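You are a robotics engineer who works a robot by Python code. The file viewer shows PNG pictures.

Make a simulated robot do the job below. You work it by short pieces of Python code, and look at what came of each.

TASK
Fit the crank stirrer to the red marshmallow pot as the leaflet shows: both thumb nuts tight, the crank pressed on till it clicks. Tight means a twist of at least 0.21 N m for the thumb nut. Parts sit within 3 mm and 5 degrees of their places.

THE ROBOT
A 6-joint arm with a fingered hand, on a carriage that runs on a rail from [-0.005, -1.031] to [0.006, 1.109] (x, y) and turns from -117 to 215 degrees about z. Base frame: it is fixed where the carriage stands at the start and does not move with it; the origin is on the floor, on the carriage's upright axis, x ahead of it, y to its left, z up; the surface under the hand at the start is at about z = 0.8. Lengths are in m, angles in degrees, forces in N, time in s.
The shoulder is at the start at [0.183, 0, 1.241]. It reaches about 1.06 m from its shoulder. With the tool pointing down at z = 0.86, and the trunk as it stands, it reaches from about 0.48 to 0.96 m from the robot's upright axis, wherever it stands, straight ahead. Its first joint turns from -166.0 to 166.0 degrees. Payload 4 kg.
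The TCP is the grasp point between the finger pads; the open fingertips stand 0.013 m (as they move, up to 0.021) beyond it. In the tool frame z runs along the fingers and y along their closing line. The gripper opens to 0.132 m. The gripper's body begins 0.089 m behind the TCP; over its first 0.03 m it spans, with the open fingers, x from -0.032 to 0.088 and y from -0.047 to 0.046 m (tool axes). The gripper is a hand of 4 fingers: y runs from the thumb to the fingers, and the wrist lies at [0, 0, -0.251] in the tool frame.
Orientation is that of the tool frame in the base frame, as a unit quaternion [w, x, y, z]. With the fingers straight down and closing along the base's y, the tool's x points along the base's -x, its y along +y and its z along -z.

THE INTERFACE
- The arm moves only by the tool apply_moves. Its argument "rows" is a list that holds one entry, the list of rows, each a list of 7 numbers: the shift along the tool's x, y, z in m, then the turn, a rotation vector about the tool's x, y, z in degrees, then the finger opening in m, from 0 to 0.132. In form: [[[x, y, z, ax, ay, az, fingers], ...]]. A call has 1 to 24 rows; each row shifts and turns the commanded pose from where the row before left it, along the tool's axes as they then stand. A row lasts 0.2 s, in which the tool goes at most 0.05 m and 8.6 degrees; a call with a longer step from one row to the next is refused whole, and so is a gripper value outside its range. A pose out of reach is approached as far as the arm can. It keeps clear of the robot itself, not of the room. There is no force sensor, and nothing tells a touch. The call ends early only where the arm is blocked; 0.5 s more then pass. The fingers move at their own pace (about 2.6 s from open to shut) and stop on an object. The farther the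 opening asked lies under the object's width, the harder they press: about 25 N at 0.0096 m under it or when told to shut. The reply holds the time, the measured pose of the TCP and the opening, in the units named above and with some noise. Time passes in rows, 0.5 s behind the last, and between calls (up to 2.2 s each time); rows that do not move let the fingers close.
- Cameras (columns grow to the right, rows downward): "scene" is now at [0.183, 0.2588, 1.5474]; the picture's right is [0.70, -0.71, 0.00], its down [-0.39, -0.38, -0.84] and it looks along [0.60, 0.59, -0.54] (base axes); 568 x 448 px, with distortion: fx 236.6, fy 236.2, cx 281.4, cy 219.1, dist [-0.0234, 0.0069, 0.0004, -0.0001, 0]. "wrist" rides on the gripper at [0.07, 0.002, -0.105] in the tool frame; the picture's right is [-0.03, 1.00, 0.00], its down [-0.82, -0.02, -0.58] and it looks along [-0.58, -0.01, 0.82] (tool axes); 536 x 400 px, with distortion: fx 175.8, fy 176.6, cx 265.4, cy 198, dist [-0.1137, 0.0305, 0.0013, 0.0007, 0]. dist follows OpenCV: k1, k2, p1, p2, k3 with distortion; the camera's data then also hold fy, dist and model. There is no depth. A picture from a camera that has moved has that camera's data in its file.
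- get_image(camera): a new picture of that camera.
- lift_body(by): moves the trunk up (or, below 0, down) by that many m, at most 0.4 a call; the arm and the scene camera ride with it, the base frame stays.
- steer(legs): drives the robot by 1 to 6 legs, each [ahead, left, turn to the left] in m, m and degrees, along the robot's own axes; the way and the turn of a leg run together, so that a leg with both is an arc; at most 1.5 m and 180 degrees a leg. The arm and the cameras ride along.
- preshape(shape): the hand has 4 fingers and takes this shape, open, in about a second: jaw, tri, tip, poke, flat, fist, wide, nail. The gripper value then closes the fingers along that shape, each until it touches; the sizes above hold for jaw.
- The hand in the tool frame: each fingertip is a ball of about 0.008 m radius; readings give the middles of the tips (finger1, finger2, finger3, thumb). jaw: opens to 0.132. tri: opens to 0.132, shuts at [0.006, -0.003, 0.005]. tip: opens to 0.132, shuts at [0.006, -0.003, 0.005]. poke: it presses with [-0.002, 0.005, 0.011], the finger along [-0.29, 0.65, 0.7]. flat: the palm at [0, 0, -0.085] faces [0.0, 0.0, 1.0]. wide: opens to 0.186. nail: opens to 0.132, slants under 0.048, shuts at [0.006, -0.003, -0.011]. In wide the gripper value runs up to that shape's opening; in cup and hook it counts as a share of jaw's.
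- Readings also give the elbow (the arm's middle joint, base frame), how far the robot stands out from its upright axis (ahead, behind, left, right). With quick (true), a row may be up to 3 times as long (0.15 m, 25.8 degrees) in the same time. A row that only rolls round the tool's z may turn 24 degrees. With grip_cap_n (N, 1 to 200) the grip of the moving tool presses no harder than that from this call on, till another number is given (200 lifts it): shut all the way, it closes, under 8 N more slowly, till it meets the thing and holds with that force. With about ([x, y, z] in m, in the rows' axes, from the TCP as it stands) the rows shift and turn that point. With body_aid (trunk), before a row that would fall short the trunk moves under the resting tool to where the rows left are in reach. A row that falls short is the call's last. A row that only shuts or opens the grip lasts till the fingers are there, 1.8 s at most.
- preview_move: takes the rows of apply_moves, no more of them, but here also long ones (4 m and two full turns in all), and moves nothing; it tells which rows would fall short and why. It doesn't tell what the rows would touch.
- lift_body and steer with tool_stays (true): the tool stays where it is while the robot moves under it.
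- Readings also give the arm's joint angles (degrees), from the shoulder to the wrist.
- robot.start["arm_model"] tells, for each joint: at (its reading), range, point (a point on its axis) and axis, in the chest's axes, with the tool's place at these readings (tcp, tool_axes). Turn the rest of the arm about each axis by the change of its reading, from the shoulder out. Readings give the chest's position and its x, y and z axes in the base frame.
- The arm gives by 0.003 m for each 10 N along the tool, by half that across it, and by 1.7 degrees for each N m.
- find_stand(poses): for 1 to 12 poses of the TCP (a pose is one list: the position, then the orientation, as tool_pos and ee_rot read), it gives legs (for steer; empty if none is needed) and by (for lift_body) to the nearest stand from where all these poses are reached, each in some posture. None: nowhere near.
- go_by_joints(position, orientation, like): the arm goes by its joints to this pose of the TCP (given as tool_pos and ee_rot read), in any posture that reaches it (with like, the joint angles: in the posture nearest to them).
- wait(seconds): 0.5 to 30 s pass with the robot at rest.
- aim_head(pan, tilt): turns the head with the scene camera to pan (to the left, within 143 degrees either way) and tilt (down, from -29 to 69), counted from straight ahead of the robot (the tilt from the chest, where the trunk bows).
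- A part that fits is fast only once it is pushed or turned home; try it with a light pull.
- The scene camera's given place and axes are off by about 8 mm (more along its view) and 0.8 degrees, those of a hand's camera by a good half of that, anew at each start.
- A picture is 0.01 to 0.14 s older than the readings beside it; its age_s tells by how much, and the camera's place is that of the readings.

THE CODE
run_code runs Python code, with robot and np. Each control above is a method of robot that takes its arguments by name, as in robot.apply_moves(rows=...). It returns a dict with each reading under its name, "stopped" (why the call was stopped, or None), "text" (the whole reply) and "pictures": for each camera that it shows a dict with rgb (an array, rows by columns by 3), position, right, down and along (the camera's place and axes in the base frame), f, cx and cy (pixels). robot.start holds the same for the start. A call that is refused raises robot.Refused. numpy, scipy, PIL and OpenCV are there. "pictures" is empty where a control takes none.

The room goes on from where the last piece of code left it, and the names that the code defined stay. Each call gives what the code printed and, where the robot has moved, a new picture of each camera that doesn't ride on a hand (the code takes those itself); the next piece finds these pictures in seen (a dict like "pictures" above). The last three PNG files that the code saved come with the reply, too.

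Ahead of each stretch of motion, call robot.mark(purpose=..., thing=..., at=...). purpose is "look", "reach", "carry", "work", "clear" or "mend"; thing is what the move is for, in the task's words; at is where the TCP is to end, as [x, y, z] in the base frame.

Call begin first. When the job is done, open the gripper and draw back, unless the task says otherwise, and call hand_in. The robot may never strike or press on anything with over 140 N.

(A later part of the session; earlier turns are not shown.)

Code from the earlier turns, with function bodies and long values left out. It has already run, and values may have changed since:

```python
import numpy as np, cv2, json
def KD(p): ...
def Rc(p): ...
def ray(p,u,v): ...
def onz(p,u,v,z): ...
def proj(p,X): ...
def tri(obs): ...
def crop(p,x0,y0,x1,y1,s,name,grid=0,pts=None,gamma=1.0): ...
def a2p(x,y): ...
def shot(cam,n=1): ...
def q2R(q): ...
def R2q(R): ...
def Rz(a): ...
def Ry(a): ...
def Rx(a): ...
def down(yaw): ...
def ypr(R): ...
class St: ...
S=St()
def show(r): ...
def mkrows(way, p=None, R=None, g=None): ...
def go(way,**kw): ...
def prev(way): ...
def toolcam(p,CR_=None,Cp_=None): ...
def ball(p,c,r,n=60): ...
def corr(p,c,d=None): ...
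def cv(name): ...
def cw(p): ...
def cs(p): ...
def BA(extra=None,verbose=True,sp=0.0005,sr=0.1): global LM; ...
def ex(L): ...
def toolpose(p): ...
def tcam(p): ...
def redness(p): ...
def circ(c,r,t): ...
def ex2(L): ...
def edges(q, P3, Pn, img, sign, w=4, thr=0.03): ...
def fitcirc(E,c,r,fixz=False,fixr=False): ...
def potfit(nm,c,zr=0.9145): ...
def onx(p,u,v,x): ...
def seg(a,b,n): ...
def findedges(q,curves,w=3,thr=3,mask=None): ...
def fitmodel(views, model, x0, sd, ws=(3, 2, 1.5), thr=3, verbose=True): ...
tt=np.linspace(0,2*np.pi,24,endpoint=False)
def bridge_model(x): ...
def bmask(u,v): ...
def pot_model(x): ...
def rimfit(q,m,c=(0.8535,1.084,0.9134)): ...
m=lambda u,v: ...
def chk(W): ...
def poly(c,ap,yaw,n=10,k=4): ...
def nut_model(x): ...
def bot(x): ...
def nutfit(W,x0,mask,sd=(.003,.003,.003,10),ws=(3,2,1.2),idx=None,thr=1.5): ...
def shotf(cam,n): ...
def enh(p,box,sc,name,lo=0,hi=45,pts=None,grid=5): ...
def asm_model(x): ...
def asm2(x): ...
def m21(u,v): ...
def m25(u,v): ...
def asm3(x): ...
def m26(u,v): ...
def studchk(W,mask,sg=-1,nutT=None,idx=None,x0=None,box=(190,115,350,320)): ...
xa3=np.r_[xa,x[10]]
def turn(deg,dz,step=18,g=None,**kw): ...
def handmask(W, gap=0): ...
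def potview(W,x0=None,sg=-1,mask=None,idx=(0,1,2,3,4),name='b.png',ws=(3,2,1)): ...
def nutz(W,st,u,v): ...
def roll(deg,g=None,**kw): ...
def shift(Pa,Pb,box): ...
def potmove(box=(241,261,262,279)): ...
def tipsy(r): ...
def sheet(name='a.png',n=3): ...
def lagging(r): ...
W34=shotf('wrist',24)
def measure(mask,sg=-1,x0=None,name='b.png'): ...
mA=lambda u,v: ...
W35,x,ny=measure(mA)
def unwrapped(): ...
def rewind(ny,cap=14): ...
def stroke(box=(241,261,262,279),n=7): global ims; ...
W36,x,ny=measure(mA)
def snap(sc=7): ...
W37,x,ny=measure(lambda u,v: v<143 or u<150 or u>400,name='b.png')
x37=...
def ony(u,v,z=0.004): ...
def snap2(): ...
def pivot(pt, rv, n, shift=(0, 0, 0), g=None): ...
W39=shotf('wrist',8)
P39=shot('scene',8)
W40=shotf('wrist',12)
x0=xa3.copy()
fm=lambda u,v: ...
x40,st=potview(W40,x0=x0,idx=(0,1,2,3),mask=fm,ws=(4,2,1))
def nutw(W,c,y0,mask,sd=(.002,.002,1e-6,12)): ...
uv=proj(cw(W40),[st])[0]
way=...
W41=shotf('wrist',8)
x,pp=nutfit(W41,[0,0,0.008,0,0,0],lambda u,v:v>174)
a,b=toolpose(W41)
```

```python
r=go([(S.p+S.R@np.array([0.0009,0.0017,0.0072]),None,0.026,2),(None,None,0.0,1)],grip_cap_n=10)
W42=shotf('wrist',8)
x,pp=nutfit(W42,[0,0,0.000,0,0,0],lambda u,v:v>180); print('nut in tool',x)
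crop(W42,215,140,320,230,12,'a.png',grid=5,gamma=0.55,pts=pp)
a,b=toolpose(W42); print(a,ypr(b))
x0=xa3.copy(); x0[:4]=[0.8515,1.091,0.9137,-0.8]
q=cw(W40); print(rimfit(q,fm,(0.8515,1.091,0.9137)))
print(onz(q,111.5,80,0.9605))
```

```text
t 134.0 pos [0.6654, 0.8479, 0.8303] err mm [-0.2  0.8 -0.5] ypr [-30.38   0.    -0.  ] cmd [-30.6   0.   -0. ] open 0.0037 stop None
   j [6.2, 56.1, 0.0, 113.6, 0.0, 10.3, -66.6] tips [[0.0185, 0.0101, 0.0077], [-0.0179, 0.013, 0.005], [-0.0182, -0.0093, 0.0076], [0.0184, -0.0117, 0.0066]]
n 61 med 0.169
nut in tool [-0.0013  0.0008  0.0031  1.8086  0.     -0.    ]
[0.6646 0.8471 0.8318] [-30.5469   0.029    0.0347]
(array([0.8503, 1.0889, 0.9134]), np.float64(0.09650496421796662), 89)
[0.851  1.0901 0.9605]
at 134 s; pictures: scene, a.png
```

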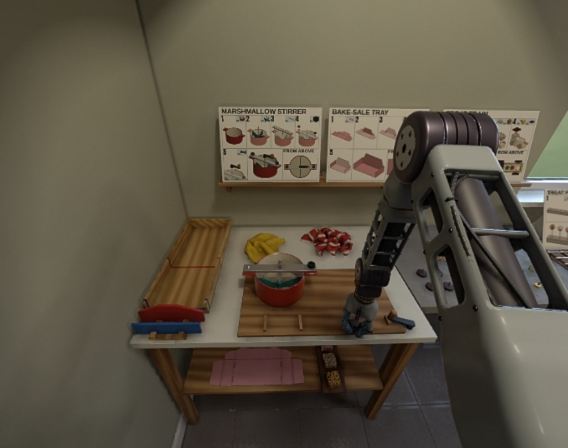

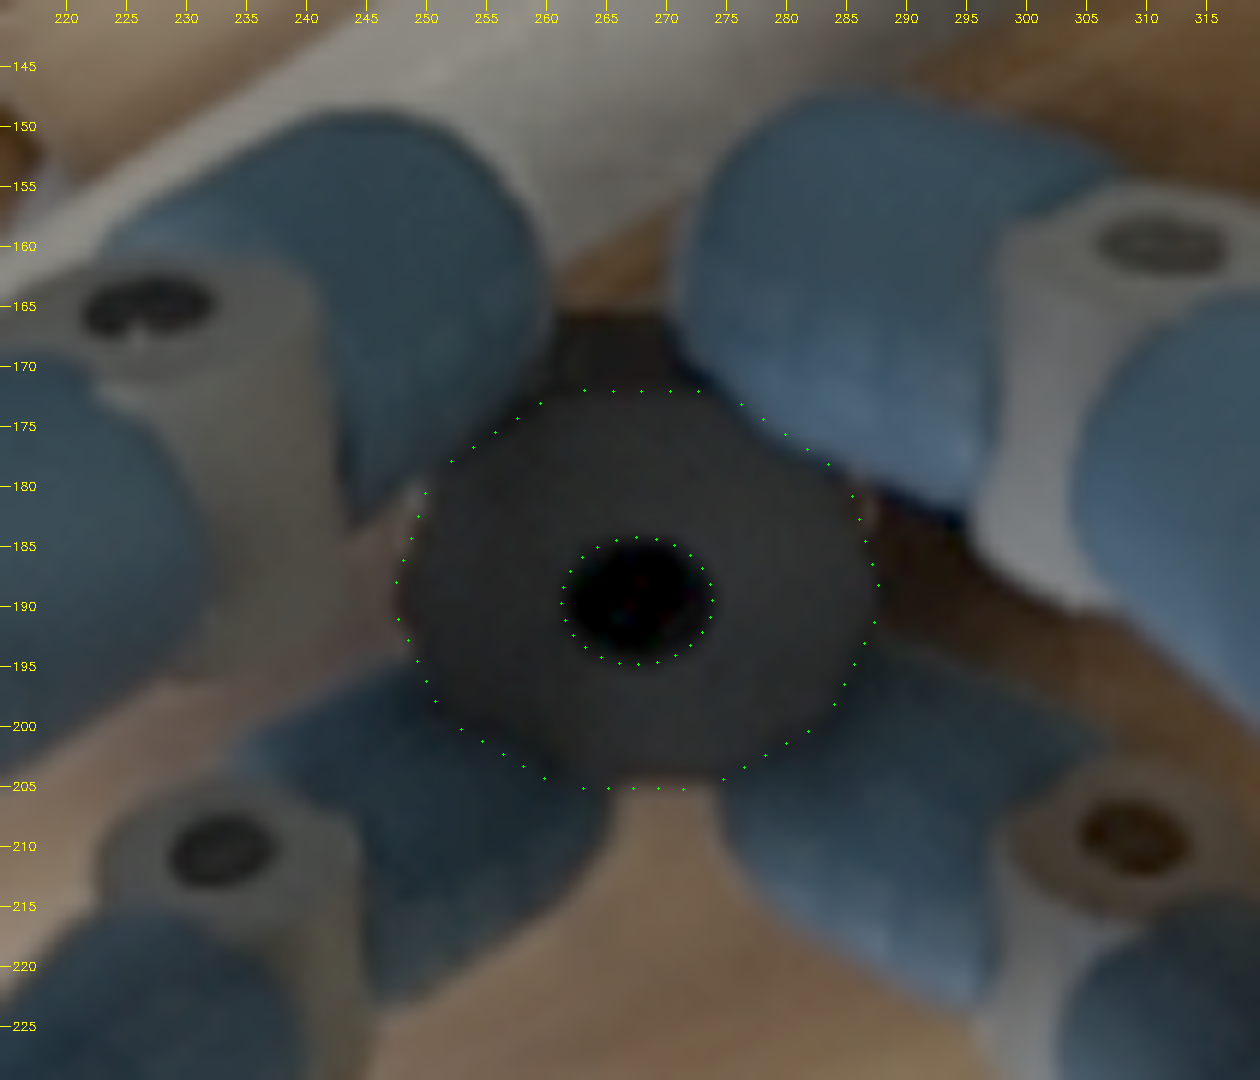

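```python
robot.mark(purpose='carry',thing='second thumb nut',at=[0.8525,1.2042,0.948])
p0=S.p.copy()
way=[(p0+[0,0,0.008],None,None,1),(p0+[0.002,0.004,0.035],down(-25),None,1),([0.68,0.90,0.94],down(-2),None,3),([0.73,1.06,0.99],down(40),None,5),([0.80,1.17,0.988],down(74),None,4),([0.845,1.2,0.974],down(94),None,3),([0.8525,1.2037,0.963],down(100),None,2)]
prev(way)
r=go(way)
W43=shotf('wrist',12)
T=tcam(W43)
enh(W43,(235,165,300,220),14,'a.png',0,60,pts=proj(T,circ([0,0,0.0],0.0046,tt)))
x0=xa3.copy(); x0[:4]=[0.851,1.0897,0.9137,-0.75]
x43,st=potview(W43,x0=x0,sg=1,idx=(0,1,2,4),ws=(4,2,1))
P43=shot('scene',8); crop(P43,225,240,275,280,20,'c.png',grid=5,gamma=0.7)
```

```text
every row is in reach
fingertips at the last pose, as now bent (base frame): [[0.845, 1.185, 0.955], [0.836, 1.22, 0.957], [0.858, 1.224, 0.955], [0.867, 1.188, 0.956]]
t 138.2 pos [0.8516, 1.2049, 0.9613] err mm [-0.9  1.2 -1.7] ypr [100.14  -0.16   0.01] cmd [100.   0.  -0.] open 0.0017 stop None
   j [-25.1, 63.1, 0.0, 62.3, -0.1, 54.5, -166.0] tips [[0.0181, 0.0065, 0.0055], [-0.0181, 0.0052, 0.0033], [-0.0188, -0.0059, 0.0055], [0.0198, -0.0048, 0.0035]]
pot [ 0.8495  1.0932  0.9134 -0.6007] tool [0.8483 1.2057 0.9619] [100.29  -0.07   0.05] stud in tool mm [-1.5 -2.9 25.6]
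at 138 s; pictures: scene, a.png, b.png, c.png
```

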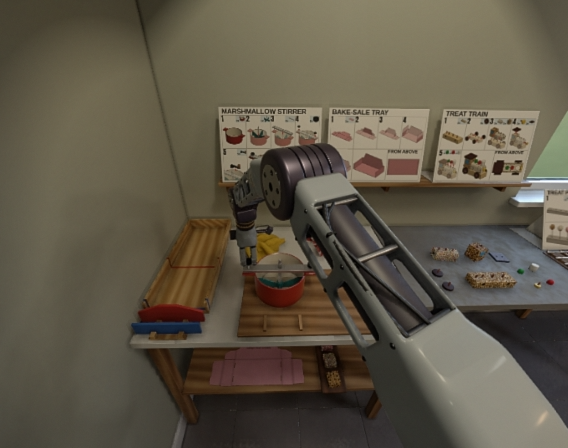

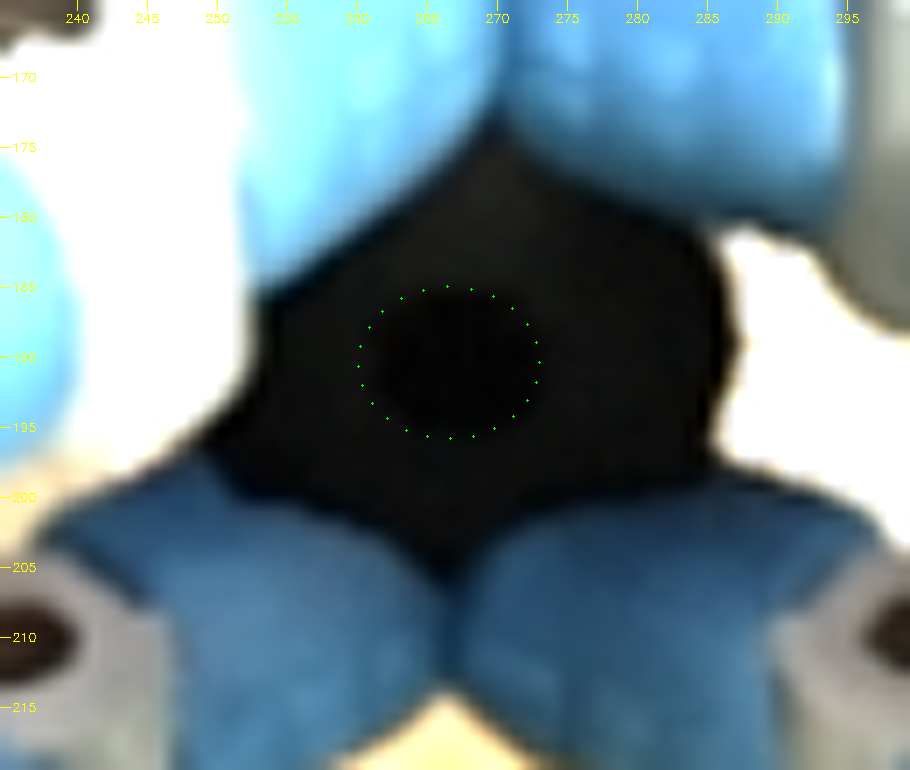

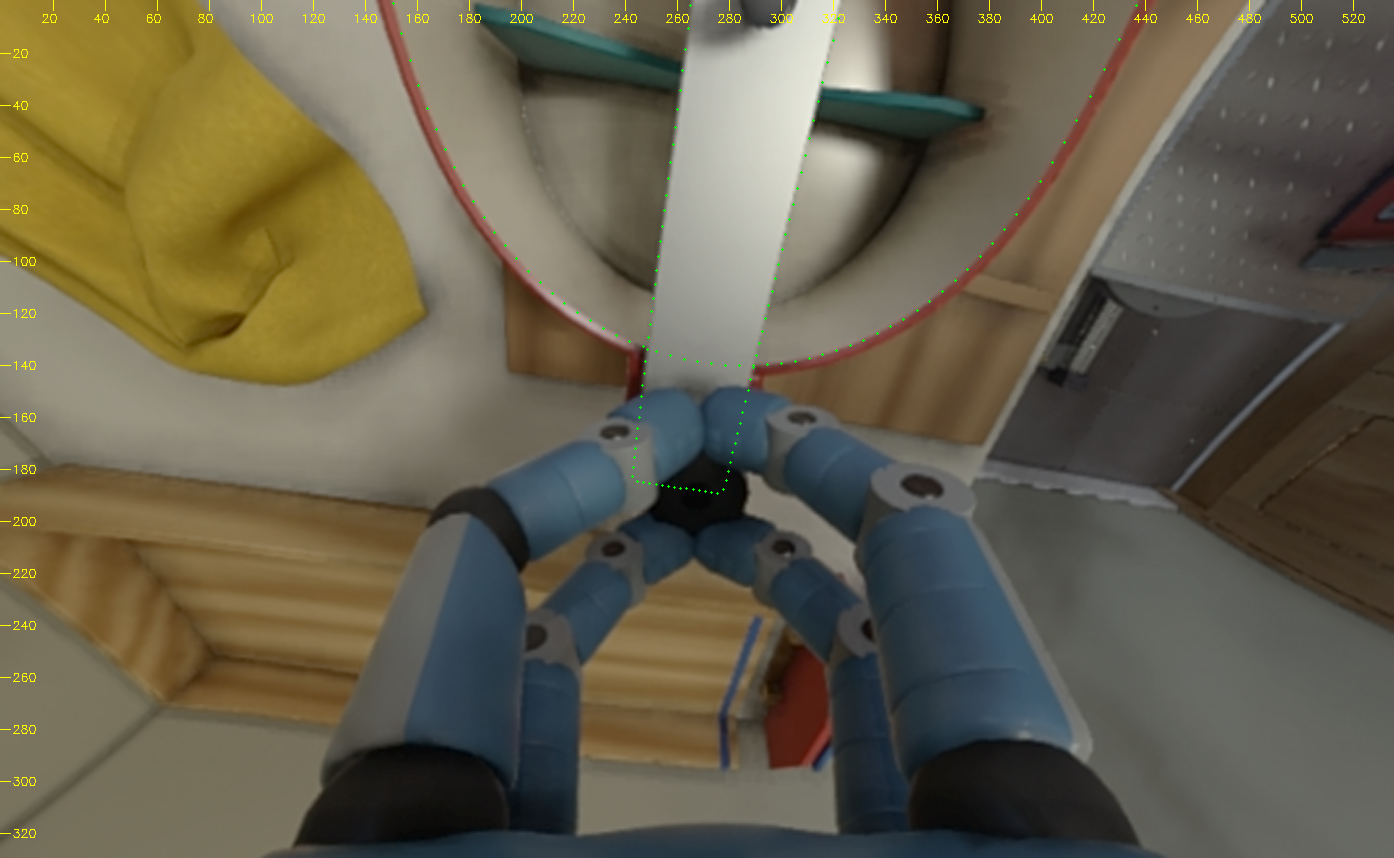

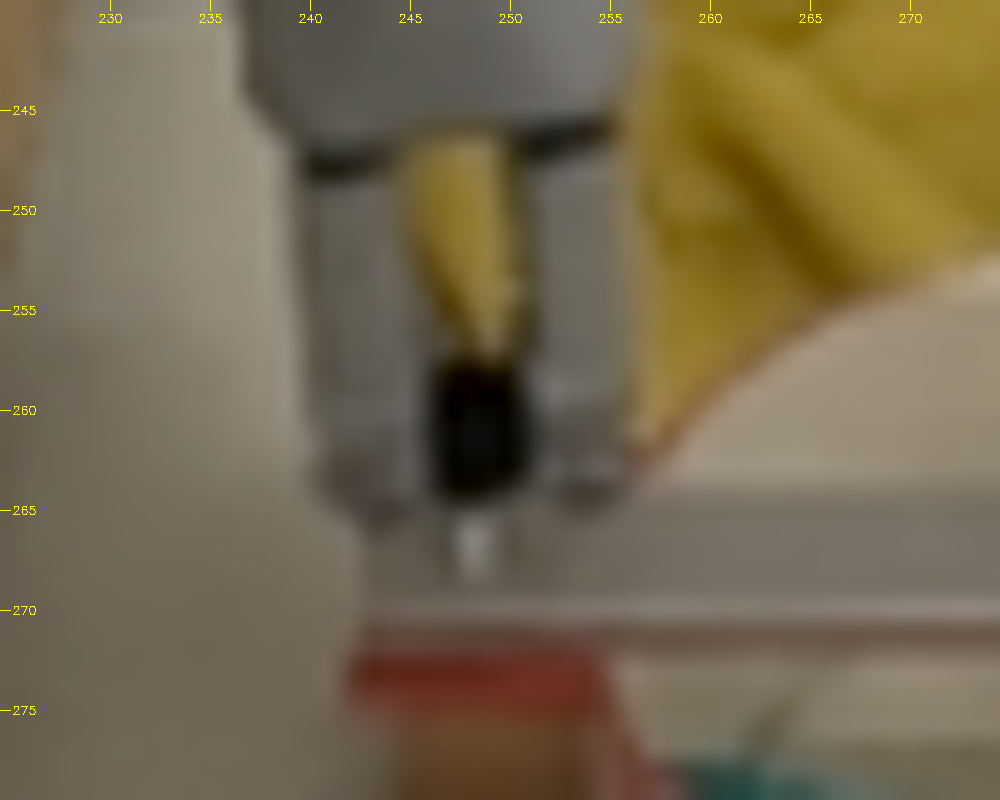

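```python
def studL(W,x0):
    q=cw(W); a,b=toolpose(W); hm=handmask(W)
    c,md,n=rimfit(q,lambda u,v: hm(u,v) and v<146 and not(236<u<325 and v>120),x0[:3])
    xx=x0.copy(); xx[:3]=c
    x=fitmodel([(q,lambda u,v:v<144,[1,2])],asm3,xx,[.001,1e-6,1e-6,.5]+[1e-6]*7,ws=(3,1.5,1),verbose=False)
    st=x[:3]+Rz(x[3])@[0,0.1145,0.023]
    print('rim',c,md,n,'bridge',x[:4],'stud in tool mm',(b.T@(st-a)*1e3).round(1))
    return x,b.T@(st-a)
x43,d=studL(W43,x43)
r=go([(S.p+S.R@np.array([d[0]*0.85,d[1]*0.85,0.005]),None,None,2)])
W44=shotf('wrist',10); x44,d=studL(W44,x43)
enh(W44,(235,165,300,220),14,'a.png',0,60,pts=proj(T,circ([0,0,0.0],0.0046,tt)))
```

```text
rim [0.8496 1.0931 0.9136] 0.05643430814335909 70 bridge [ 0.8492  1.0931  0.9136 -0.784 ] stud in tool mm [-1.5 -2.7 25.4]
t 139.1 pos [0.8528, 1.2055, 0.9563] err mm [-1.8  0.2 -1.7] ypr [100.07  -0.32   0.03] cmd [100.   0.  -0.] open 0.0017 stop None
   j [-25.1, 63.7, 0.0, 61.5, -0.1, 54.4, -165.8] tips [[0.0181, 0.0065, 0.0055], [-0.0181, 0.0052, 0.0033], [-0.0188, -0.0059, 0.0055], [0.0198, -0.0048, 0.0035]]
rim [0.8503 1.0928 0.914 ] 0.06790391086139436 71 bridge [ 0.8499  1.0928  0.914  -0.7884] stud in tool mm [-0.8  0.1 20.8]
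at 139 s; pictures: scene, a.png
```

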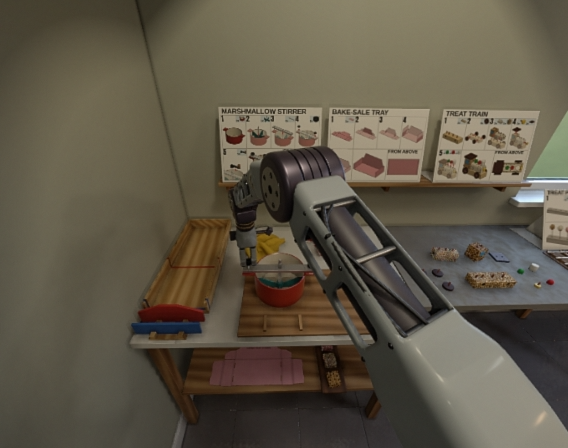

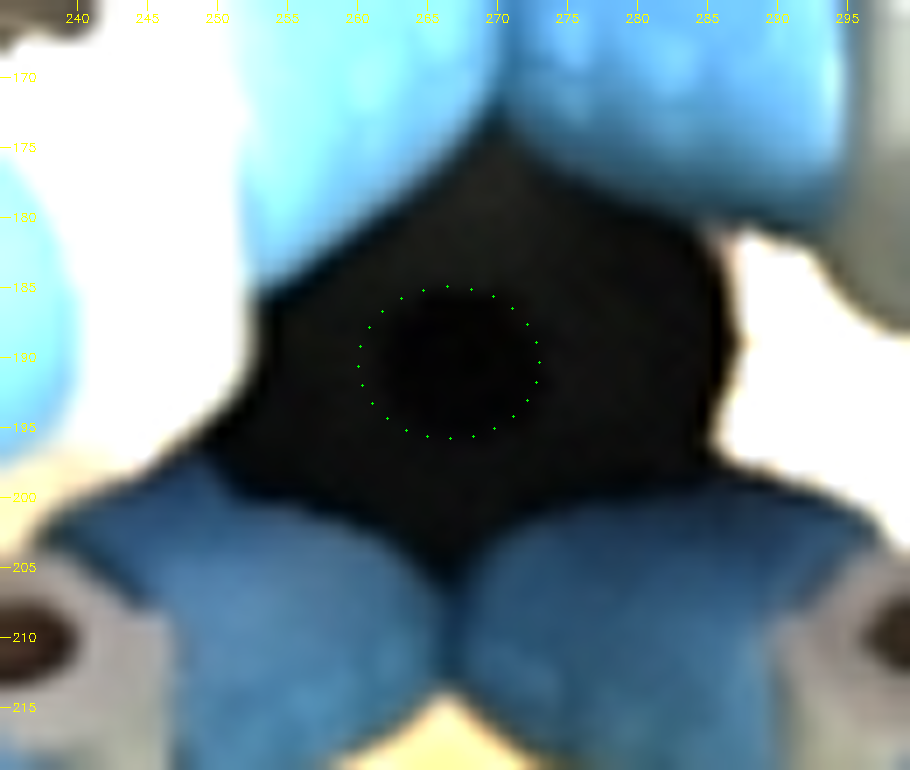

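```python
r=go([(S.p+S.R@np.array([-0.0005,0,0.009]),None,None,4)])
W45=shotf('wrist',10); x45,d=studL(W45,x44)
enh(W45,(235,165,300,220),14,'a.png',0,60,pts=proj(T,circ([0,0,0.0],0.0046,tt)))
P45=shot('scene',8); crop(P45,225,240,275,280,20,'c.png',grid=5,gamma=0.7)
```

```text
t 140.2 pos [0.8544, 1.2055, 0.9501] err mm [-0.1 -0.3  1.1] ypr [100.14  -0.07   0.09] cmd [100.   0.  -0.] open 0.0018 stop None
   j [-25.0, 64.7, 0.0, 60.7, 0.1, 54.6, -166.1] tips [[0.0181, 0.0068, 0.0035], [-0.0181, 0.0052, 0.0033], [-0.0188, -0.0059, 0.0055], [0.0198, -0.0048, 0.0035]]
rim [0.8514 1.0935 0.9136] 0.045226204685486215 71 bridge [ 0.8512  1.0935  0.9136 -0.6086] stud in tool mm [-1.5  0.7 14. ]
at 140 s; pictures: scene, a.png, c.png
```

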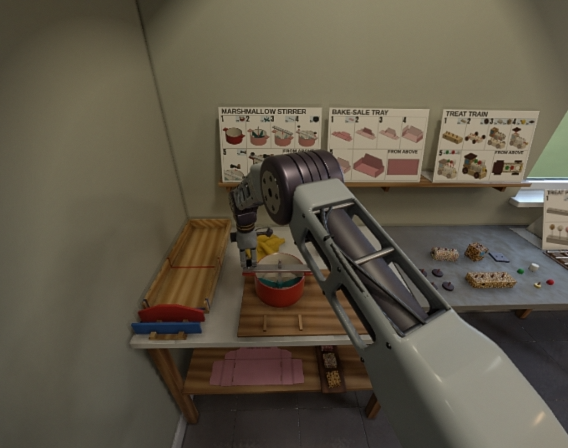

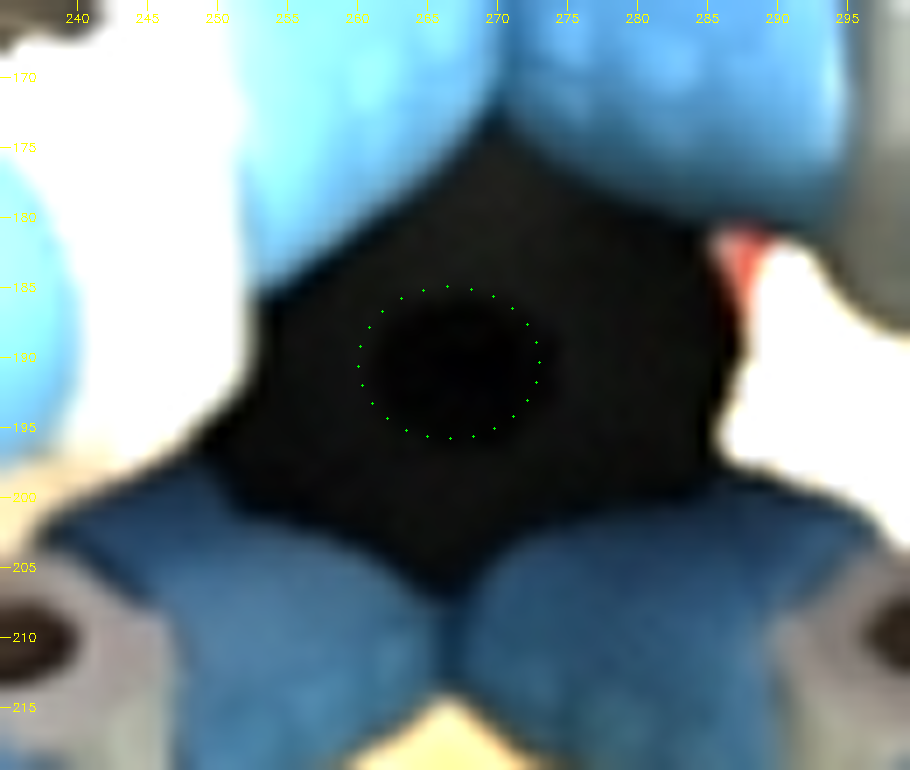

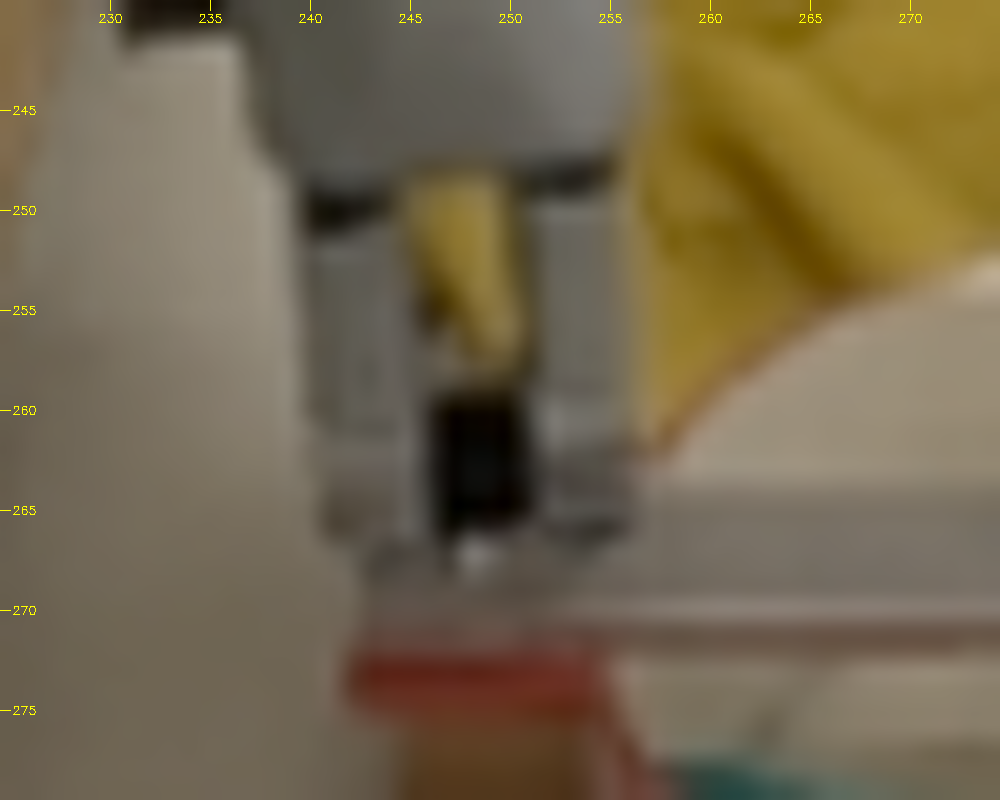

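```python
robot.mark(purpose='work',thing='second thumb nut',at=[0.854,1.2065,0.939])
def helix(deg,dp,step=22.5):
    n=int(np.ceil(abs(deg)/step-1e-6))
    return go([(S.p+np.array(dp)*(i+1)/n,Rz(deg*(i+1)/n)@S.R,None,1) for i in range(n)],quick=True)
r=helix(-108,S.R@np.array([-0.0007,0.0003,0.0012]),18)
W46=shotf('wrist',10)
enh(W46,(235,165,300,220),14,'a.png',0,70,pts=proj(T,circ([0,0,0.0],0.0046,tt)))
x46,st=potview(W46,x0=x45,sg=1,idx=(0,1,2,4),ws=(3,2,1))
P46=shot('scene',8); crop(P46,225,235,335,300,11,'c.png',grid=5,gamma=0.7)
```

```text
t 141.9 pos [0.8539, 1.2069, 0.9466] err mm [-0.2  0.4 -1.2] ypr [-8.02 -0.01  0.11] cmd [-8.  0. -0.] open 0.0018 stop None
   j [-25.2, 64.8, 0.0, 61.0, 0.1, 54.1, -57.8] tips [[0.0181, 0.0068, 0.0035], [-0.0186, 0.0047, 0.0018], [-0.0176, -0.0048, 0.0056], [0.0198, -0.0048, 0.0035]]
pot [ 0.8507  1.0913  0.9128 -0.5671] tool [0.8512 1.2058 0.9473] [-7.94 -0.1   0.2 ] stud in tool mm [-1.   0.1 11.5]
at 142 s; pictures: scene, a.png, b.png, c.png
```

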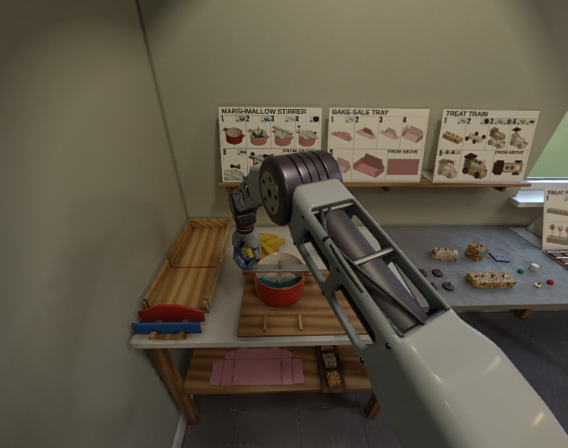

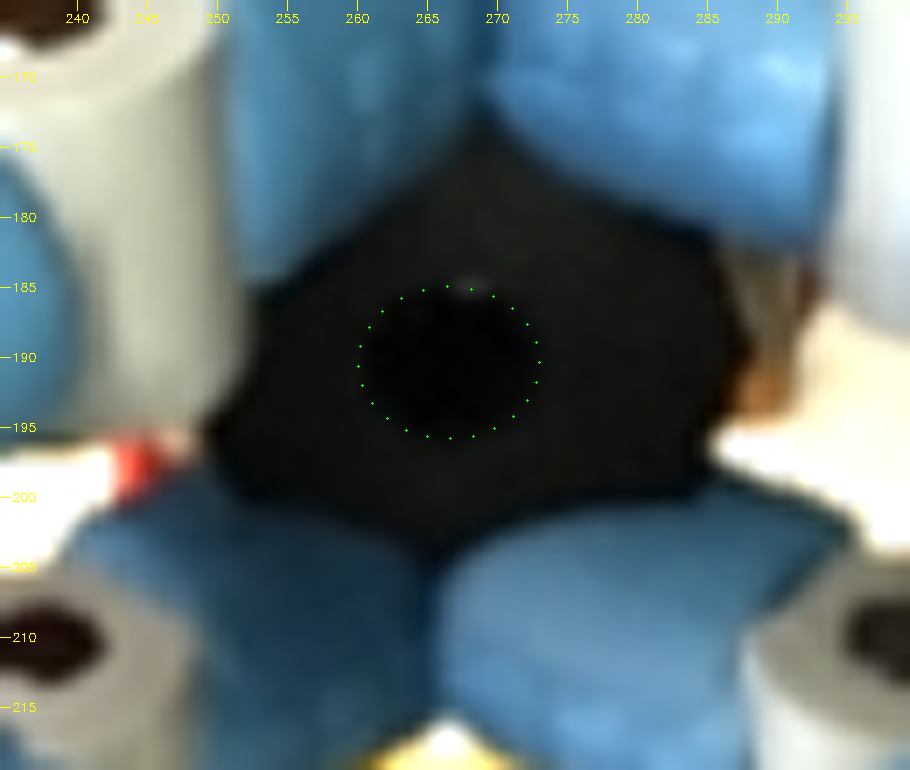

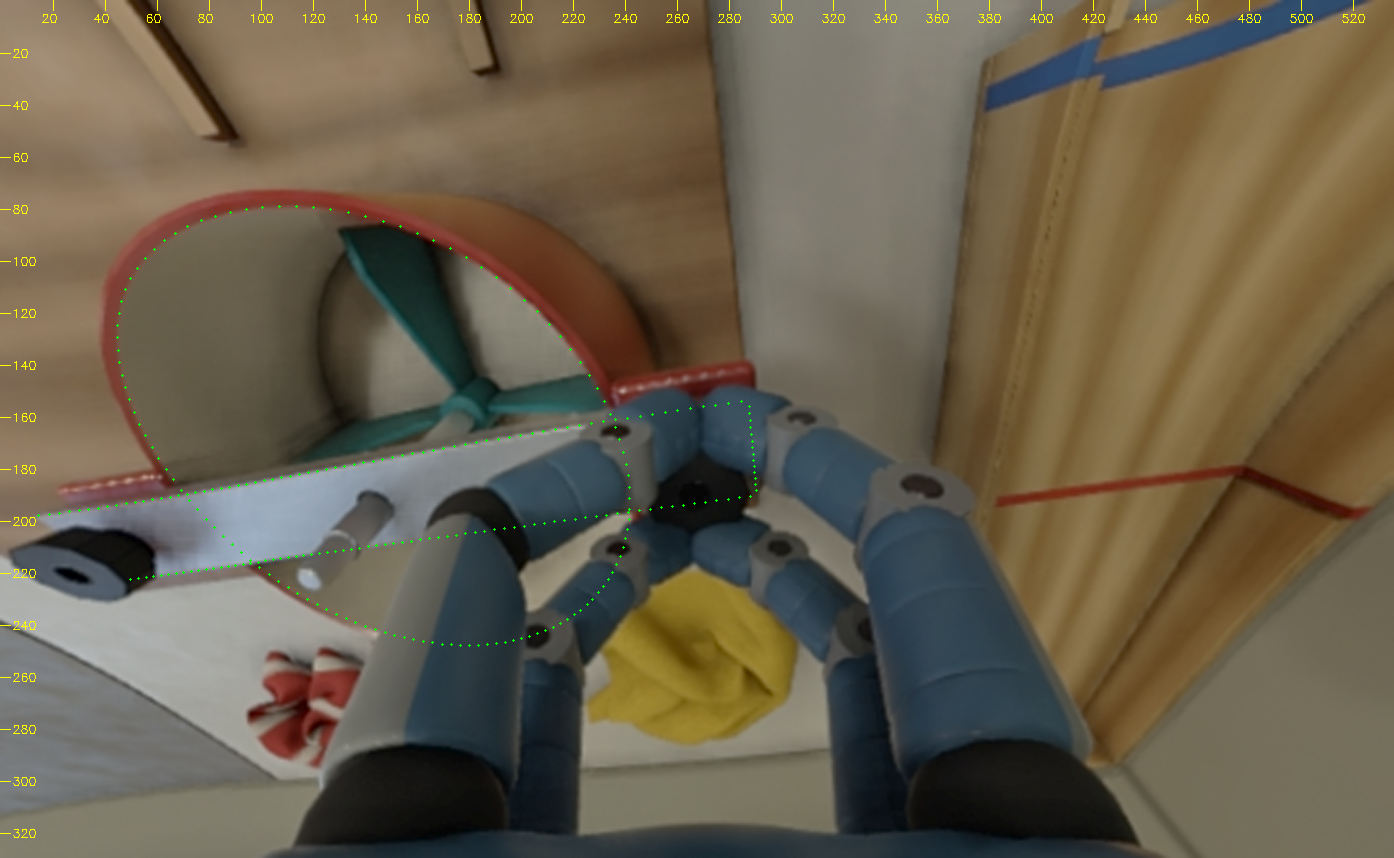

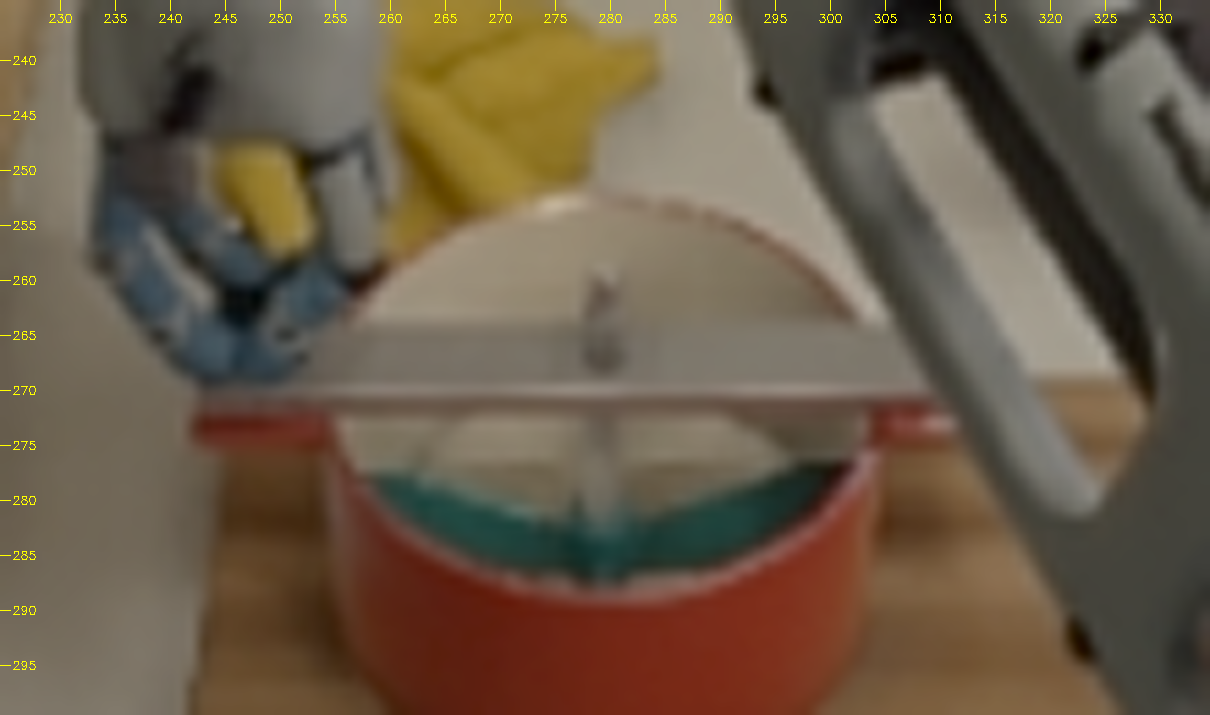

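```python
r=helix(-216,[0,0,-0.0012],24)
r=go([(None,None,0.028,1)])
mB=lambda u,v: v<143 or u>400 or u<130
def measureL(x0,name='b.png'):
    W=shotf('wrist',12)
    x,pp=nutfit(W,[0,0,0.0005,0,0,0],lambda u,v:v>178)
    q=cw(W); a,b=toolpose(W)
    c,md,n=rimfit(q,lambda u,v: mB(u,v),x0[:3]); xx=x0.copy(); xx[:3]=c
    st=c+Rz(x0[3])@[0,0.1145,0.023]; stt=b.T@(st-a); ny=ypr(b)[0]-x[3]
    print('rim',c,n,'stud in tool',(stt*1e3).round(1))
    print('nut in tool mm',(x[:3]*1e3).round(1),'rot',x[3].round(1),'world yaw mod36',(ny%36).round(1),'top above stud mm',((stt[2]-x[2])*1e3).round(1))
    if name: enh(W,(225,135,310,225),10,name,0,110)
    return W,x,ny,xx
W47,x,ny,x47=measureL(x46)
crop(W47,0,0,536,330,2.6,'a.png',grid=20,gamma=0.7,pts=proj(cw(W47),np.vstack(asm3(x47)[:5])))
```

```text
t 144.2 pos [0.8535, 1.2062, 0.9457] err mm [-0.6 -0.3 -0.9] ypr [136.21  -0.09   0.21] cmd [136.   0.  -0.] open 0.0016 stop None
   j [-25.1, 65.0, 0.0, 60.8, 0.2, 54.1, 157.9] tips [[0.0181, 0.0068, 0.0035], [-0.0182, 0.0027, 0.002], [-0.0176, -0.0048, 0.0056], [0.0198, -0.0048, 0.0035]]
t 145.4 pos [0.8536, 1.2058, 0.9459] err mm [-0.5 -0.7 -0.7] ypr [136.46   0.06   0.15] cmd [136.   0.  -0.] open 0.0293 stop None
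   j [-25.1, 64.9, 0.0, 60.8, 0.1, 54.1, 157.7] tips [[0.018, 0.0229, 0.0057], [-0.0182, 0.0231, 0.0049], [-0.0177, -0.0222, 0.0051], [0.0196, -0.0213, 0.0048]]
n 66 med 0.151
rim [0.8509 1.0922 0.9133] 69 stud in tool [ 0.2  0.5 10.1]
nut in tool mm [-0.7  0.3  1.2] rot 5.3 world yaw mod36 23.1 top above stud mm 8.9
at 145 s; pictures: scene, b.png, a.png
```

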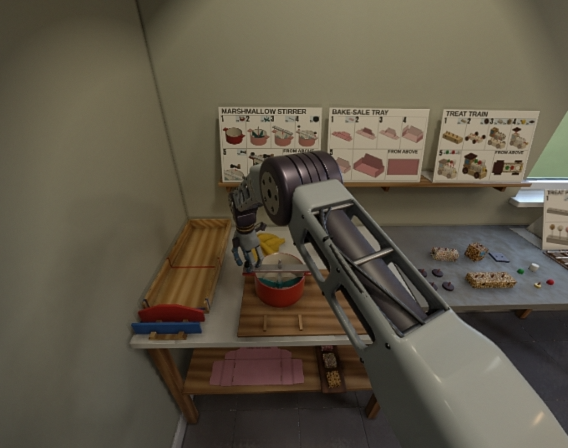

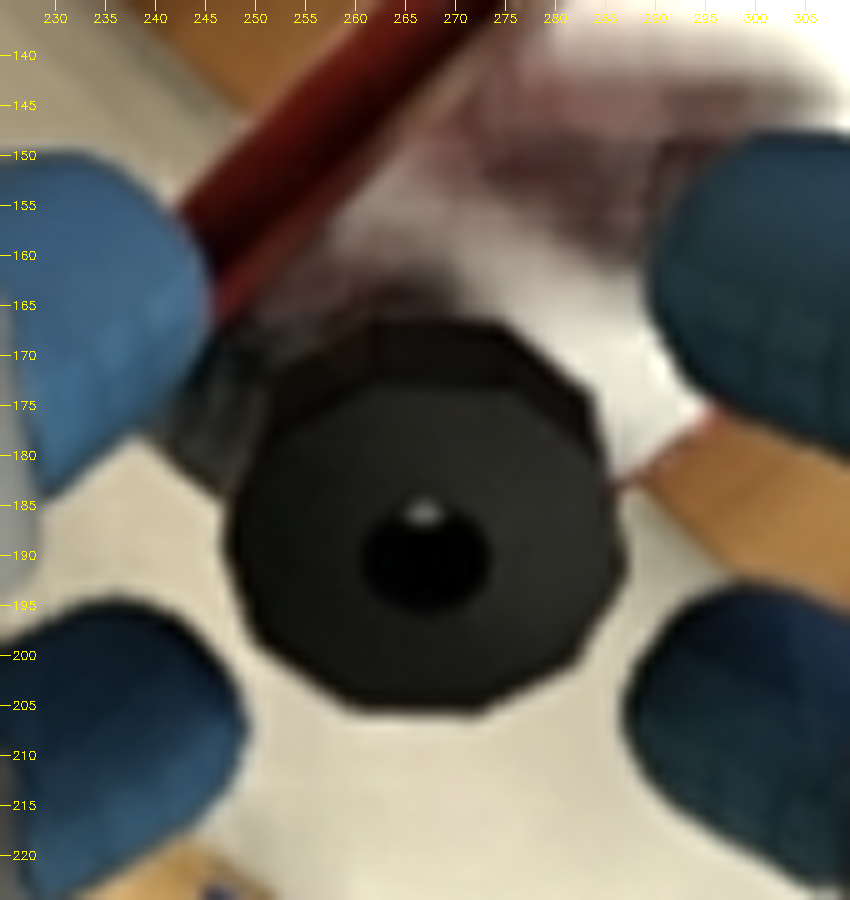

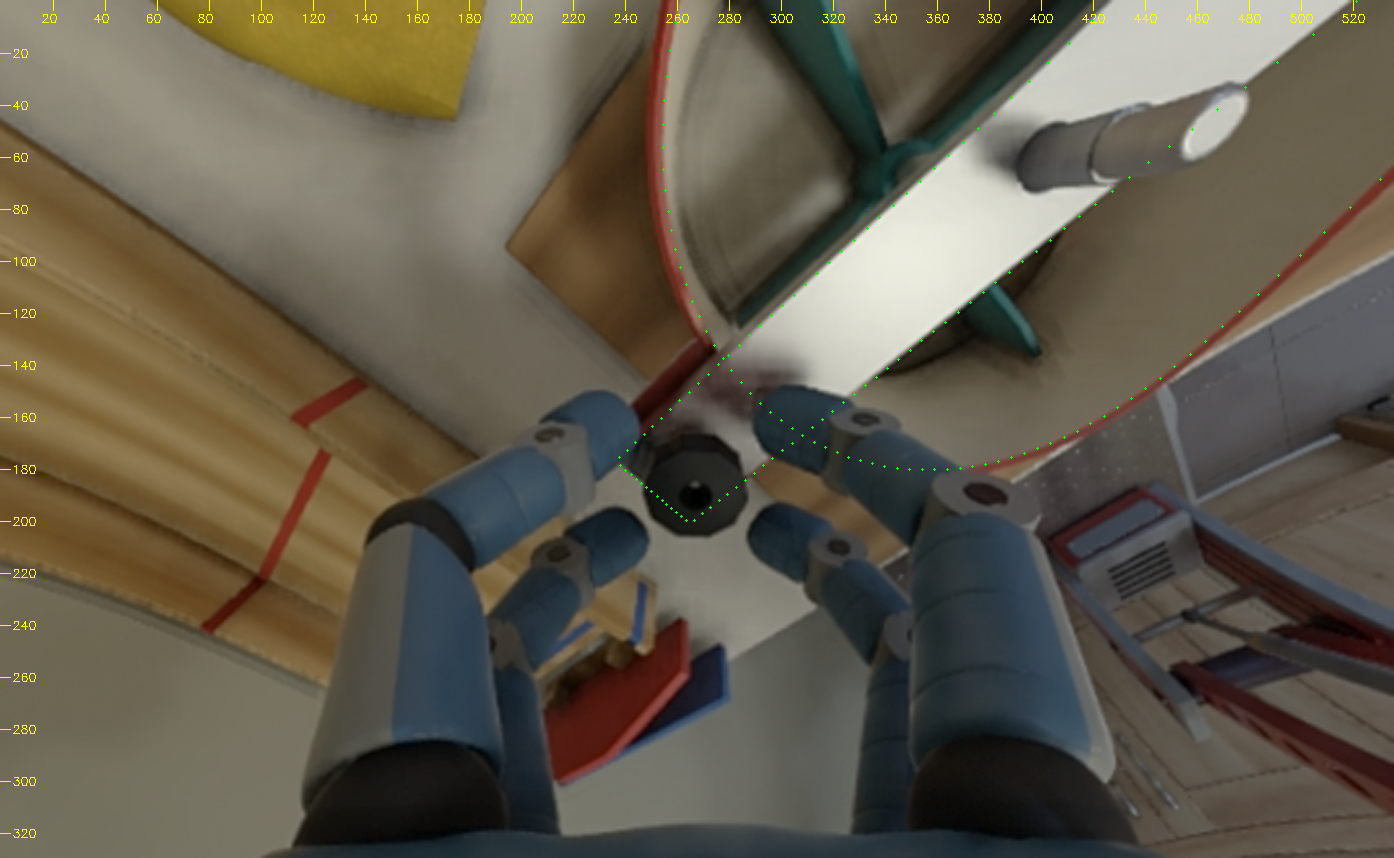

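```python
ims=[]
for k in range(3):
    j1=S.last['joint angles'][0]; ymax=-91.2-j1+168
    tgt=ny+36*np.floor((ymax-ny)/36); cur=unwrapped()
    r=helix(tgt-cur,[0,0,-np.clip(x[2]-0.0003,0,0.001)],25.5)
    r=go([(None,None,0.0,1)],grip_cap_n=12)
    ymin=-91.2-j1-168; deg=-min(324,tgt-ymin)
    r=helix(deg,[0,0,-0.00125*abs(deg)/360],24); print('   lag',lagging(r).round(1))
    r=go([(None,None,0.028,1)])
    W,x,ny,x47=measureL(x47,name=None)
    ims.append(cv2.resize((np.clip(W['f32'][160:215,237:297]/110,0,1)**0.8*255).astype(np.uint8),None,fx=7,fy=7,interpolation=cv2.INTER_CUBIC))
    if np.abs(x[:2]).max()>0.004: print('off centre'); break
for W_ in (W34,W35,W36): ims.append(cv2.resize((np.clip(W_['f32'][160:215,237:297]/110,0,1)**0.8*255).astype(np.uint8),None,fx=7,fy=7,interpolation=cv2.INTER_CUBIC))
sheet()
```

```text
t 148.6 pos [0.8539, 1.2064, 0.9446] err mm [-0.2 -0.1 -1.1] ypr [95.35  0.08  0.08] cmd [95.08  0.   -0.  ] open 0.0291 stop None
   j [-25.2, 65.2, 0.0, 60.6, 0.0, 54.2, -161.0] tips [[0.0177, 0.0217, 0.005], [-0.0186, 0.0218, 0.0052], [-0.0177, -0.0222, 0.0051], [0.0196, -0.0213, 0.0048]]
t 150.1 pos [0.8542, 1.2061, 0.9446] err mm [ 0.1 -0.4 -1.1] ypr [95.19  0.   -0.  ] cmd [95.08  0.   -0.  ] open 0.0012 stop None
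   j [-25.1, 65.2, 0.0, 60.6, 0.0, 54.2, -160.9] tips [[0.0179, 0.0097, 0.0066], [-0.0186, 0.0131, 0.0046], [-0.0182, -0.0135, 0.0042], [0.0184, -0.0067, 0.0059]]
t 153.4 pos [0.8535, 1.2075, 0.9412] err mm [-0.6  1.  -3.4] ypr [131.07   0.1    0.05] cmd [131.08   0.    -0.  ] open 0.0 stop None
   j [-25.2, 65.4, 0.0, 60.4, 0.1, 54.1, 163.1] tips [[0.0182, 0.0052, 0.0042], [-0.0189, 0.0068, 0.004], [-0.0181, -0.0087, 0.0034], [0.0191, -0.0027, 0.0043]]
   lag -2.2
t 154.5 pos [0.8548, 1.2073, 0.9423] err mm [ 0.7  0.8 -2.3] ypr [131.23   0.06   0.15] cmd [131.08   0.    -0.  ] open 0.0294 stop None
   j [-25.2, 65.3, 0.0, 60.5, 0.1, 54.2, 162.9] tips [[0.0187, 0.0234, 0.0045], [-0.0179, 0.023, 0.0049], [-0.0175, -0.0221, 0.0047], [0.0179, -0.0225, 0.0047]]
n 63 med 0.185
rim [0.8502 1.0913 0.9129] 67 stud in tool [0.9 1.  7. ]
nut in tool mm [-0.3  1.1 -0.4] rot -0.7 world yaw mod36 24.0 top above stud mm 7.3
t 157.5 pos [0.8514, 1.2063, 0.9434] err mm [-2.7 -0.2 -1.2] ypr [96.16  0.   -0.  ] cmd [96.02  0.   -0.  ] open 0.0291 stop None
   j [-25.2, 65.2, 0.0, 60.7, 0.0, 54.2, -162.0] tips [[0.0187, 0.0234, 0.0045], [-0.0178, 0.0218, 0.0051], [-0.0175, -0.0221, 0.0047], [0.0179, -0.0225, 0.0047]]
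t 159.0 pos [0.8541, 1.2053, 0.942] err mm [ 0.  -1.2 -2.6] ypr [96.    0.15 -0.17] cmd [96.02  0.   -0.  ] open 0.0 stop None
   j [-25.1, 65.2, 0.0, 60.6, -0.1, 54.3, -161.7] tips [[0.0182, 0.0095, 0.0066], [-0.0178, 0.0132, 0.0054], [-0.0178, -0.015, 0.0054], [0.0195, -0.0062, 0.007]]
t 162.3 pos [0.853, 1.2072, 0.9398] err mm [-1.1  0.7 -3.7] ypr [131.84   0.01   0.26] cmd [132.02   0.    -0.  ] open 0.0 stop None
   j [-25.1, 65.4, 0.0, 60.8, 0.3, 53.7, 162.1] tips [[0.0179, 0.0048, 0.0047], [-0.0184, 0.0064, 0.0044], [-0.0181, -0.0081, 0.0028], [0.0199, -0.0019, 0.0037]]
   lag -2.3
t 163.5 pos [0.8532, 1.2071, 0.94] err mm [-0.9  0.6 -3.5] ypr [132.2    0.01   0.26] cmd [132.02   0.    -0.  ] open 0.0293 stop None
   j [-25.1, 65.4, 0.0, 60.8, 0.3, 53.8, 161.8] tips [[0.0185, 0.0216, 0.0049], [-0.0185, 0.023, 0.0051], [-0.0179, -0.0221, 0.0051], [0.0183, -0.0225, 0.0051]]
n 65 med 0.123
rim [0.8518 1.0913 0.9134] 69 stud in tool [0.4 0.1 4.6]
nut in tool mm [-0.8  0.2 -1.7] rot 3.1 world yaw mod36 21.1 top above stud mm 6.2
t 166.7 pos [0.853, 1.2081, 0.9411] err mm [-1.1  1.6 -2.4] ypr [93.65  0.16 -0.01] cmd [93.09  0.   -0.  ] open 0.0288 stop None
   j [-25.2, 65.3, 0.0, 60.7, 0.1, 54.1, -159.4] tips [[0.0185, 0.0216, 0.0049], [-0.0184, 0.0216, 0.005], [-0.0179, -0.0221, 0.0051], [0.0183, -0.0225, 0.0051]]
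t 168.0 pos [0.853, 1.2081, 0.9413] err mm [-1.1  1.6 -2.2] ypr [93.56  0.16 -0.01] cmd [93.09  0.   -0.  ] open 0.0072 stop None
   j [-25.2, 65.3, 0.0, 60.7, 0.1, 54.1, -159.2] tips [[0.0178, 0.0103, 0.0058], [-0.0186, 0.0102, 0.0045], [-0.0181, -0.0123, 0.0066], [0.0171, -0.0131, 0.0058]]
t 171.3 pos [0.8538, 1.2082, 0.9387] err mm [-0.3  1.7 -3.6] ypr [129.33   0.21   0.1 ] cmd [129.09   0.    -0.  ] open 0.0028 stop None
   j [-25.2, 65.6, 0.0, 60.5, 0.0, 54.1, 165.1] tips [[0.0185, 0.006, 0.0043], [-0.0186, 0.0046, 0.0043], [-0.0182, -0.0056, 0.0041], [0.0191, -0.0069, 0.0031]]
   lag -0.1
t 172.5 pos [0.8537, 1.2068, 0.94] err mm [-0.4  0.3 -2.3] ypr [129.33   0.05  -0.1 ] cmd [129.09   0.    -0.  ] open 0.0291 stop None
   j [-25.2, 65.6, 0.0, 60.3, 0.0, 54.2, 164.9] tips [[0.0181, 0.0233, 0.0049], [-0.0176, 0.0237, 0.0039], [-0.0182, -0.0222, 0.0045], [0.0174, -0.0214, 0.0055]]
n 67 med 0.12
rim [0.8494 1.0922 0.9126] 67 stud in tool [0.3 0.7 4.1]
nut in tool mm [-0.8  0.8 -1.2] rot 1.9 world yaw mod36 19.5 top above stud mm 5.3
at 173 s; pictures: scene, a.png
```

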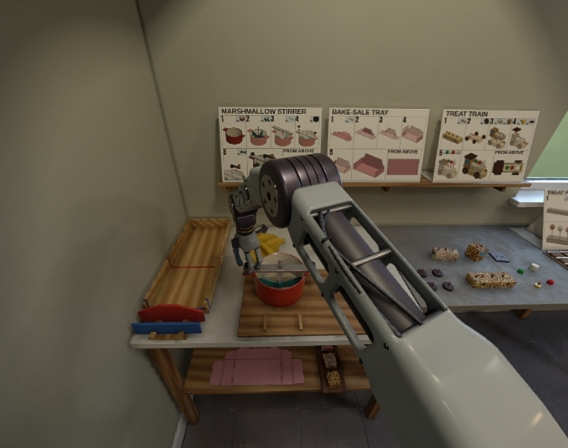

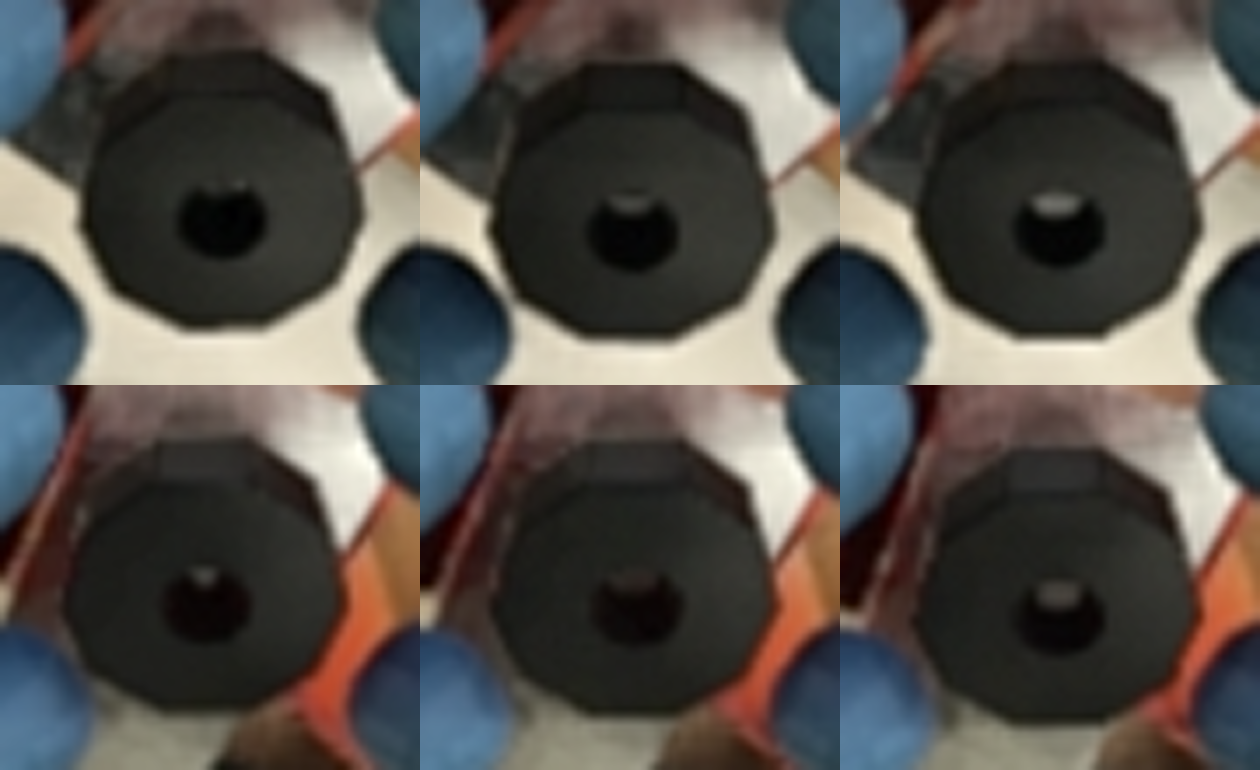

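```python
import inspect
print(S.p, ypr(S.R), S.g, ny, x47)
Pref=shot('scene',4)
from PIL import Image
Image.fromarray(np.clip(Pref['rgb'],0,255).astype(np.uint8)).resize((1136,896),Image.LANCZOS).save('a.png')
W=shot('wrist',4)
Image.fromarray(np.clip(W['rgb'],0,255).astype(np.uint8)).resize((1072,800),Image.LANCZOS).save('b.png')
```

```text
[0.8541 1.2065 0.9423] [129.0941   0.      -0.    ] 0.028 127.46974108239591 [ 0.8494  1.0922  0.9126 -0.5671  0.1332  0.0118  0.1349  0.115   0.023   0.0902  0.0071]
at 173 s; pictures: a.png, b.png
```

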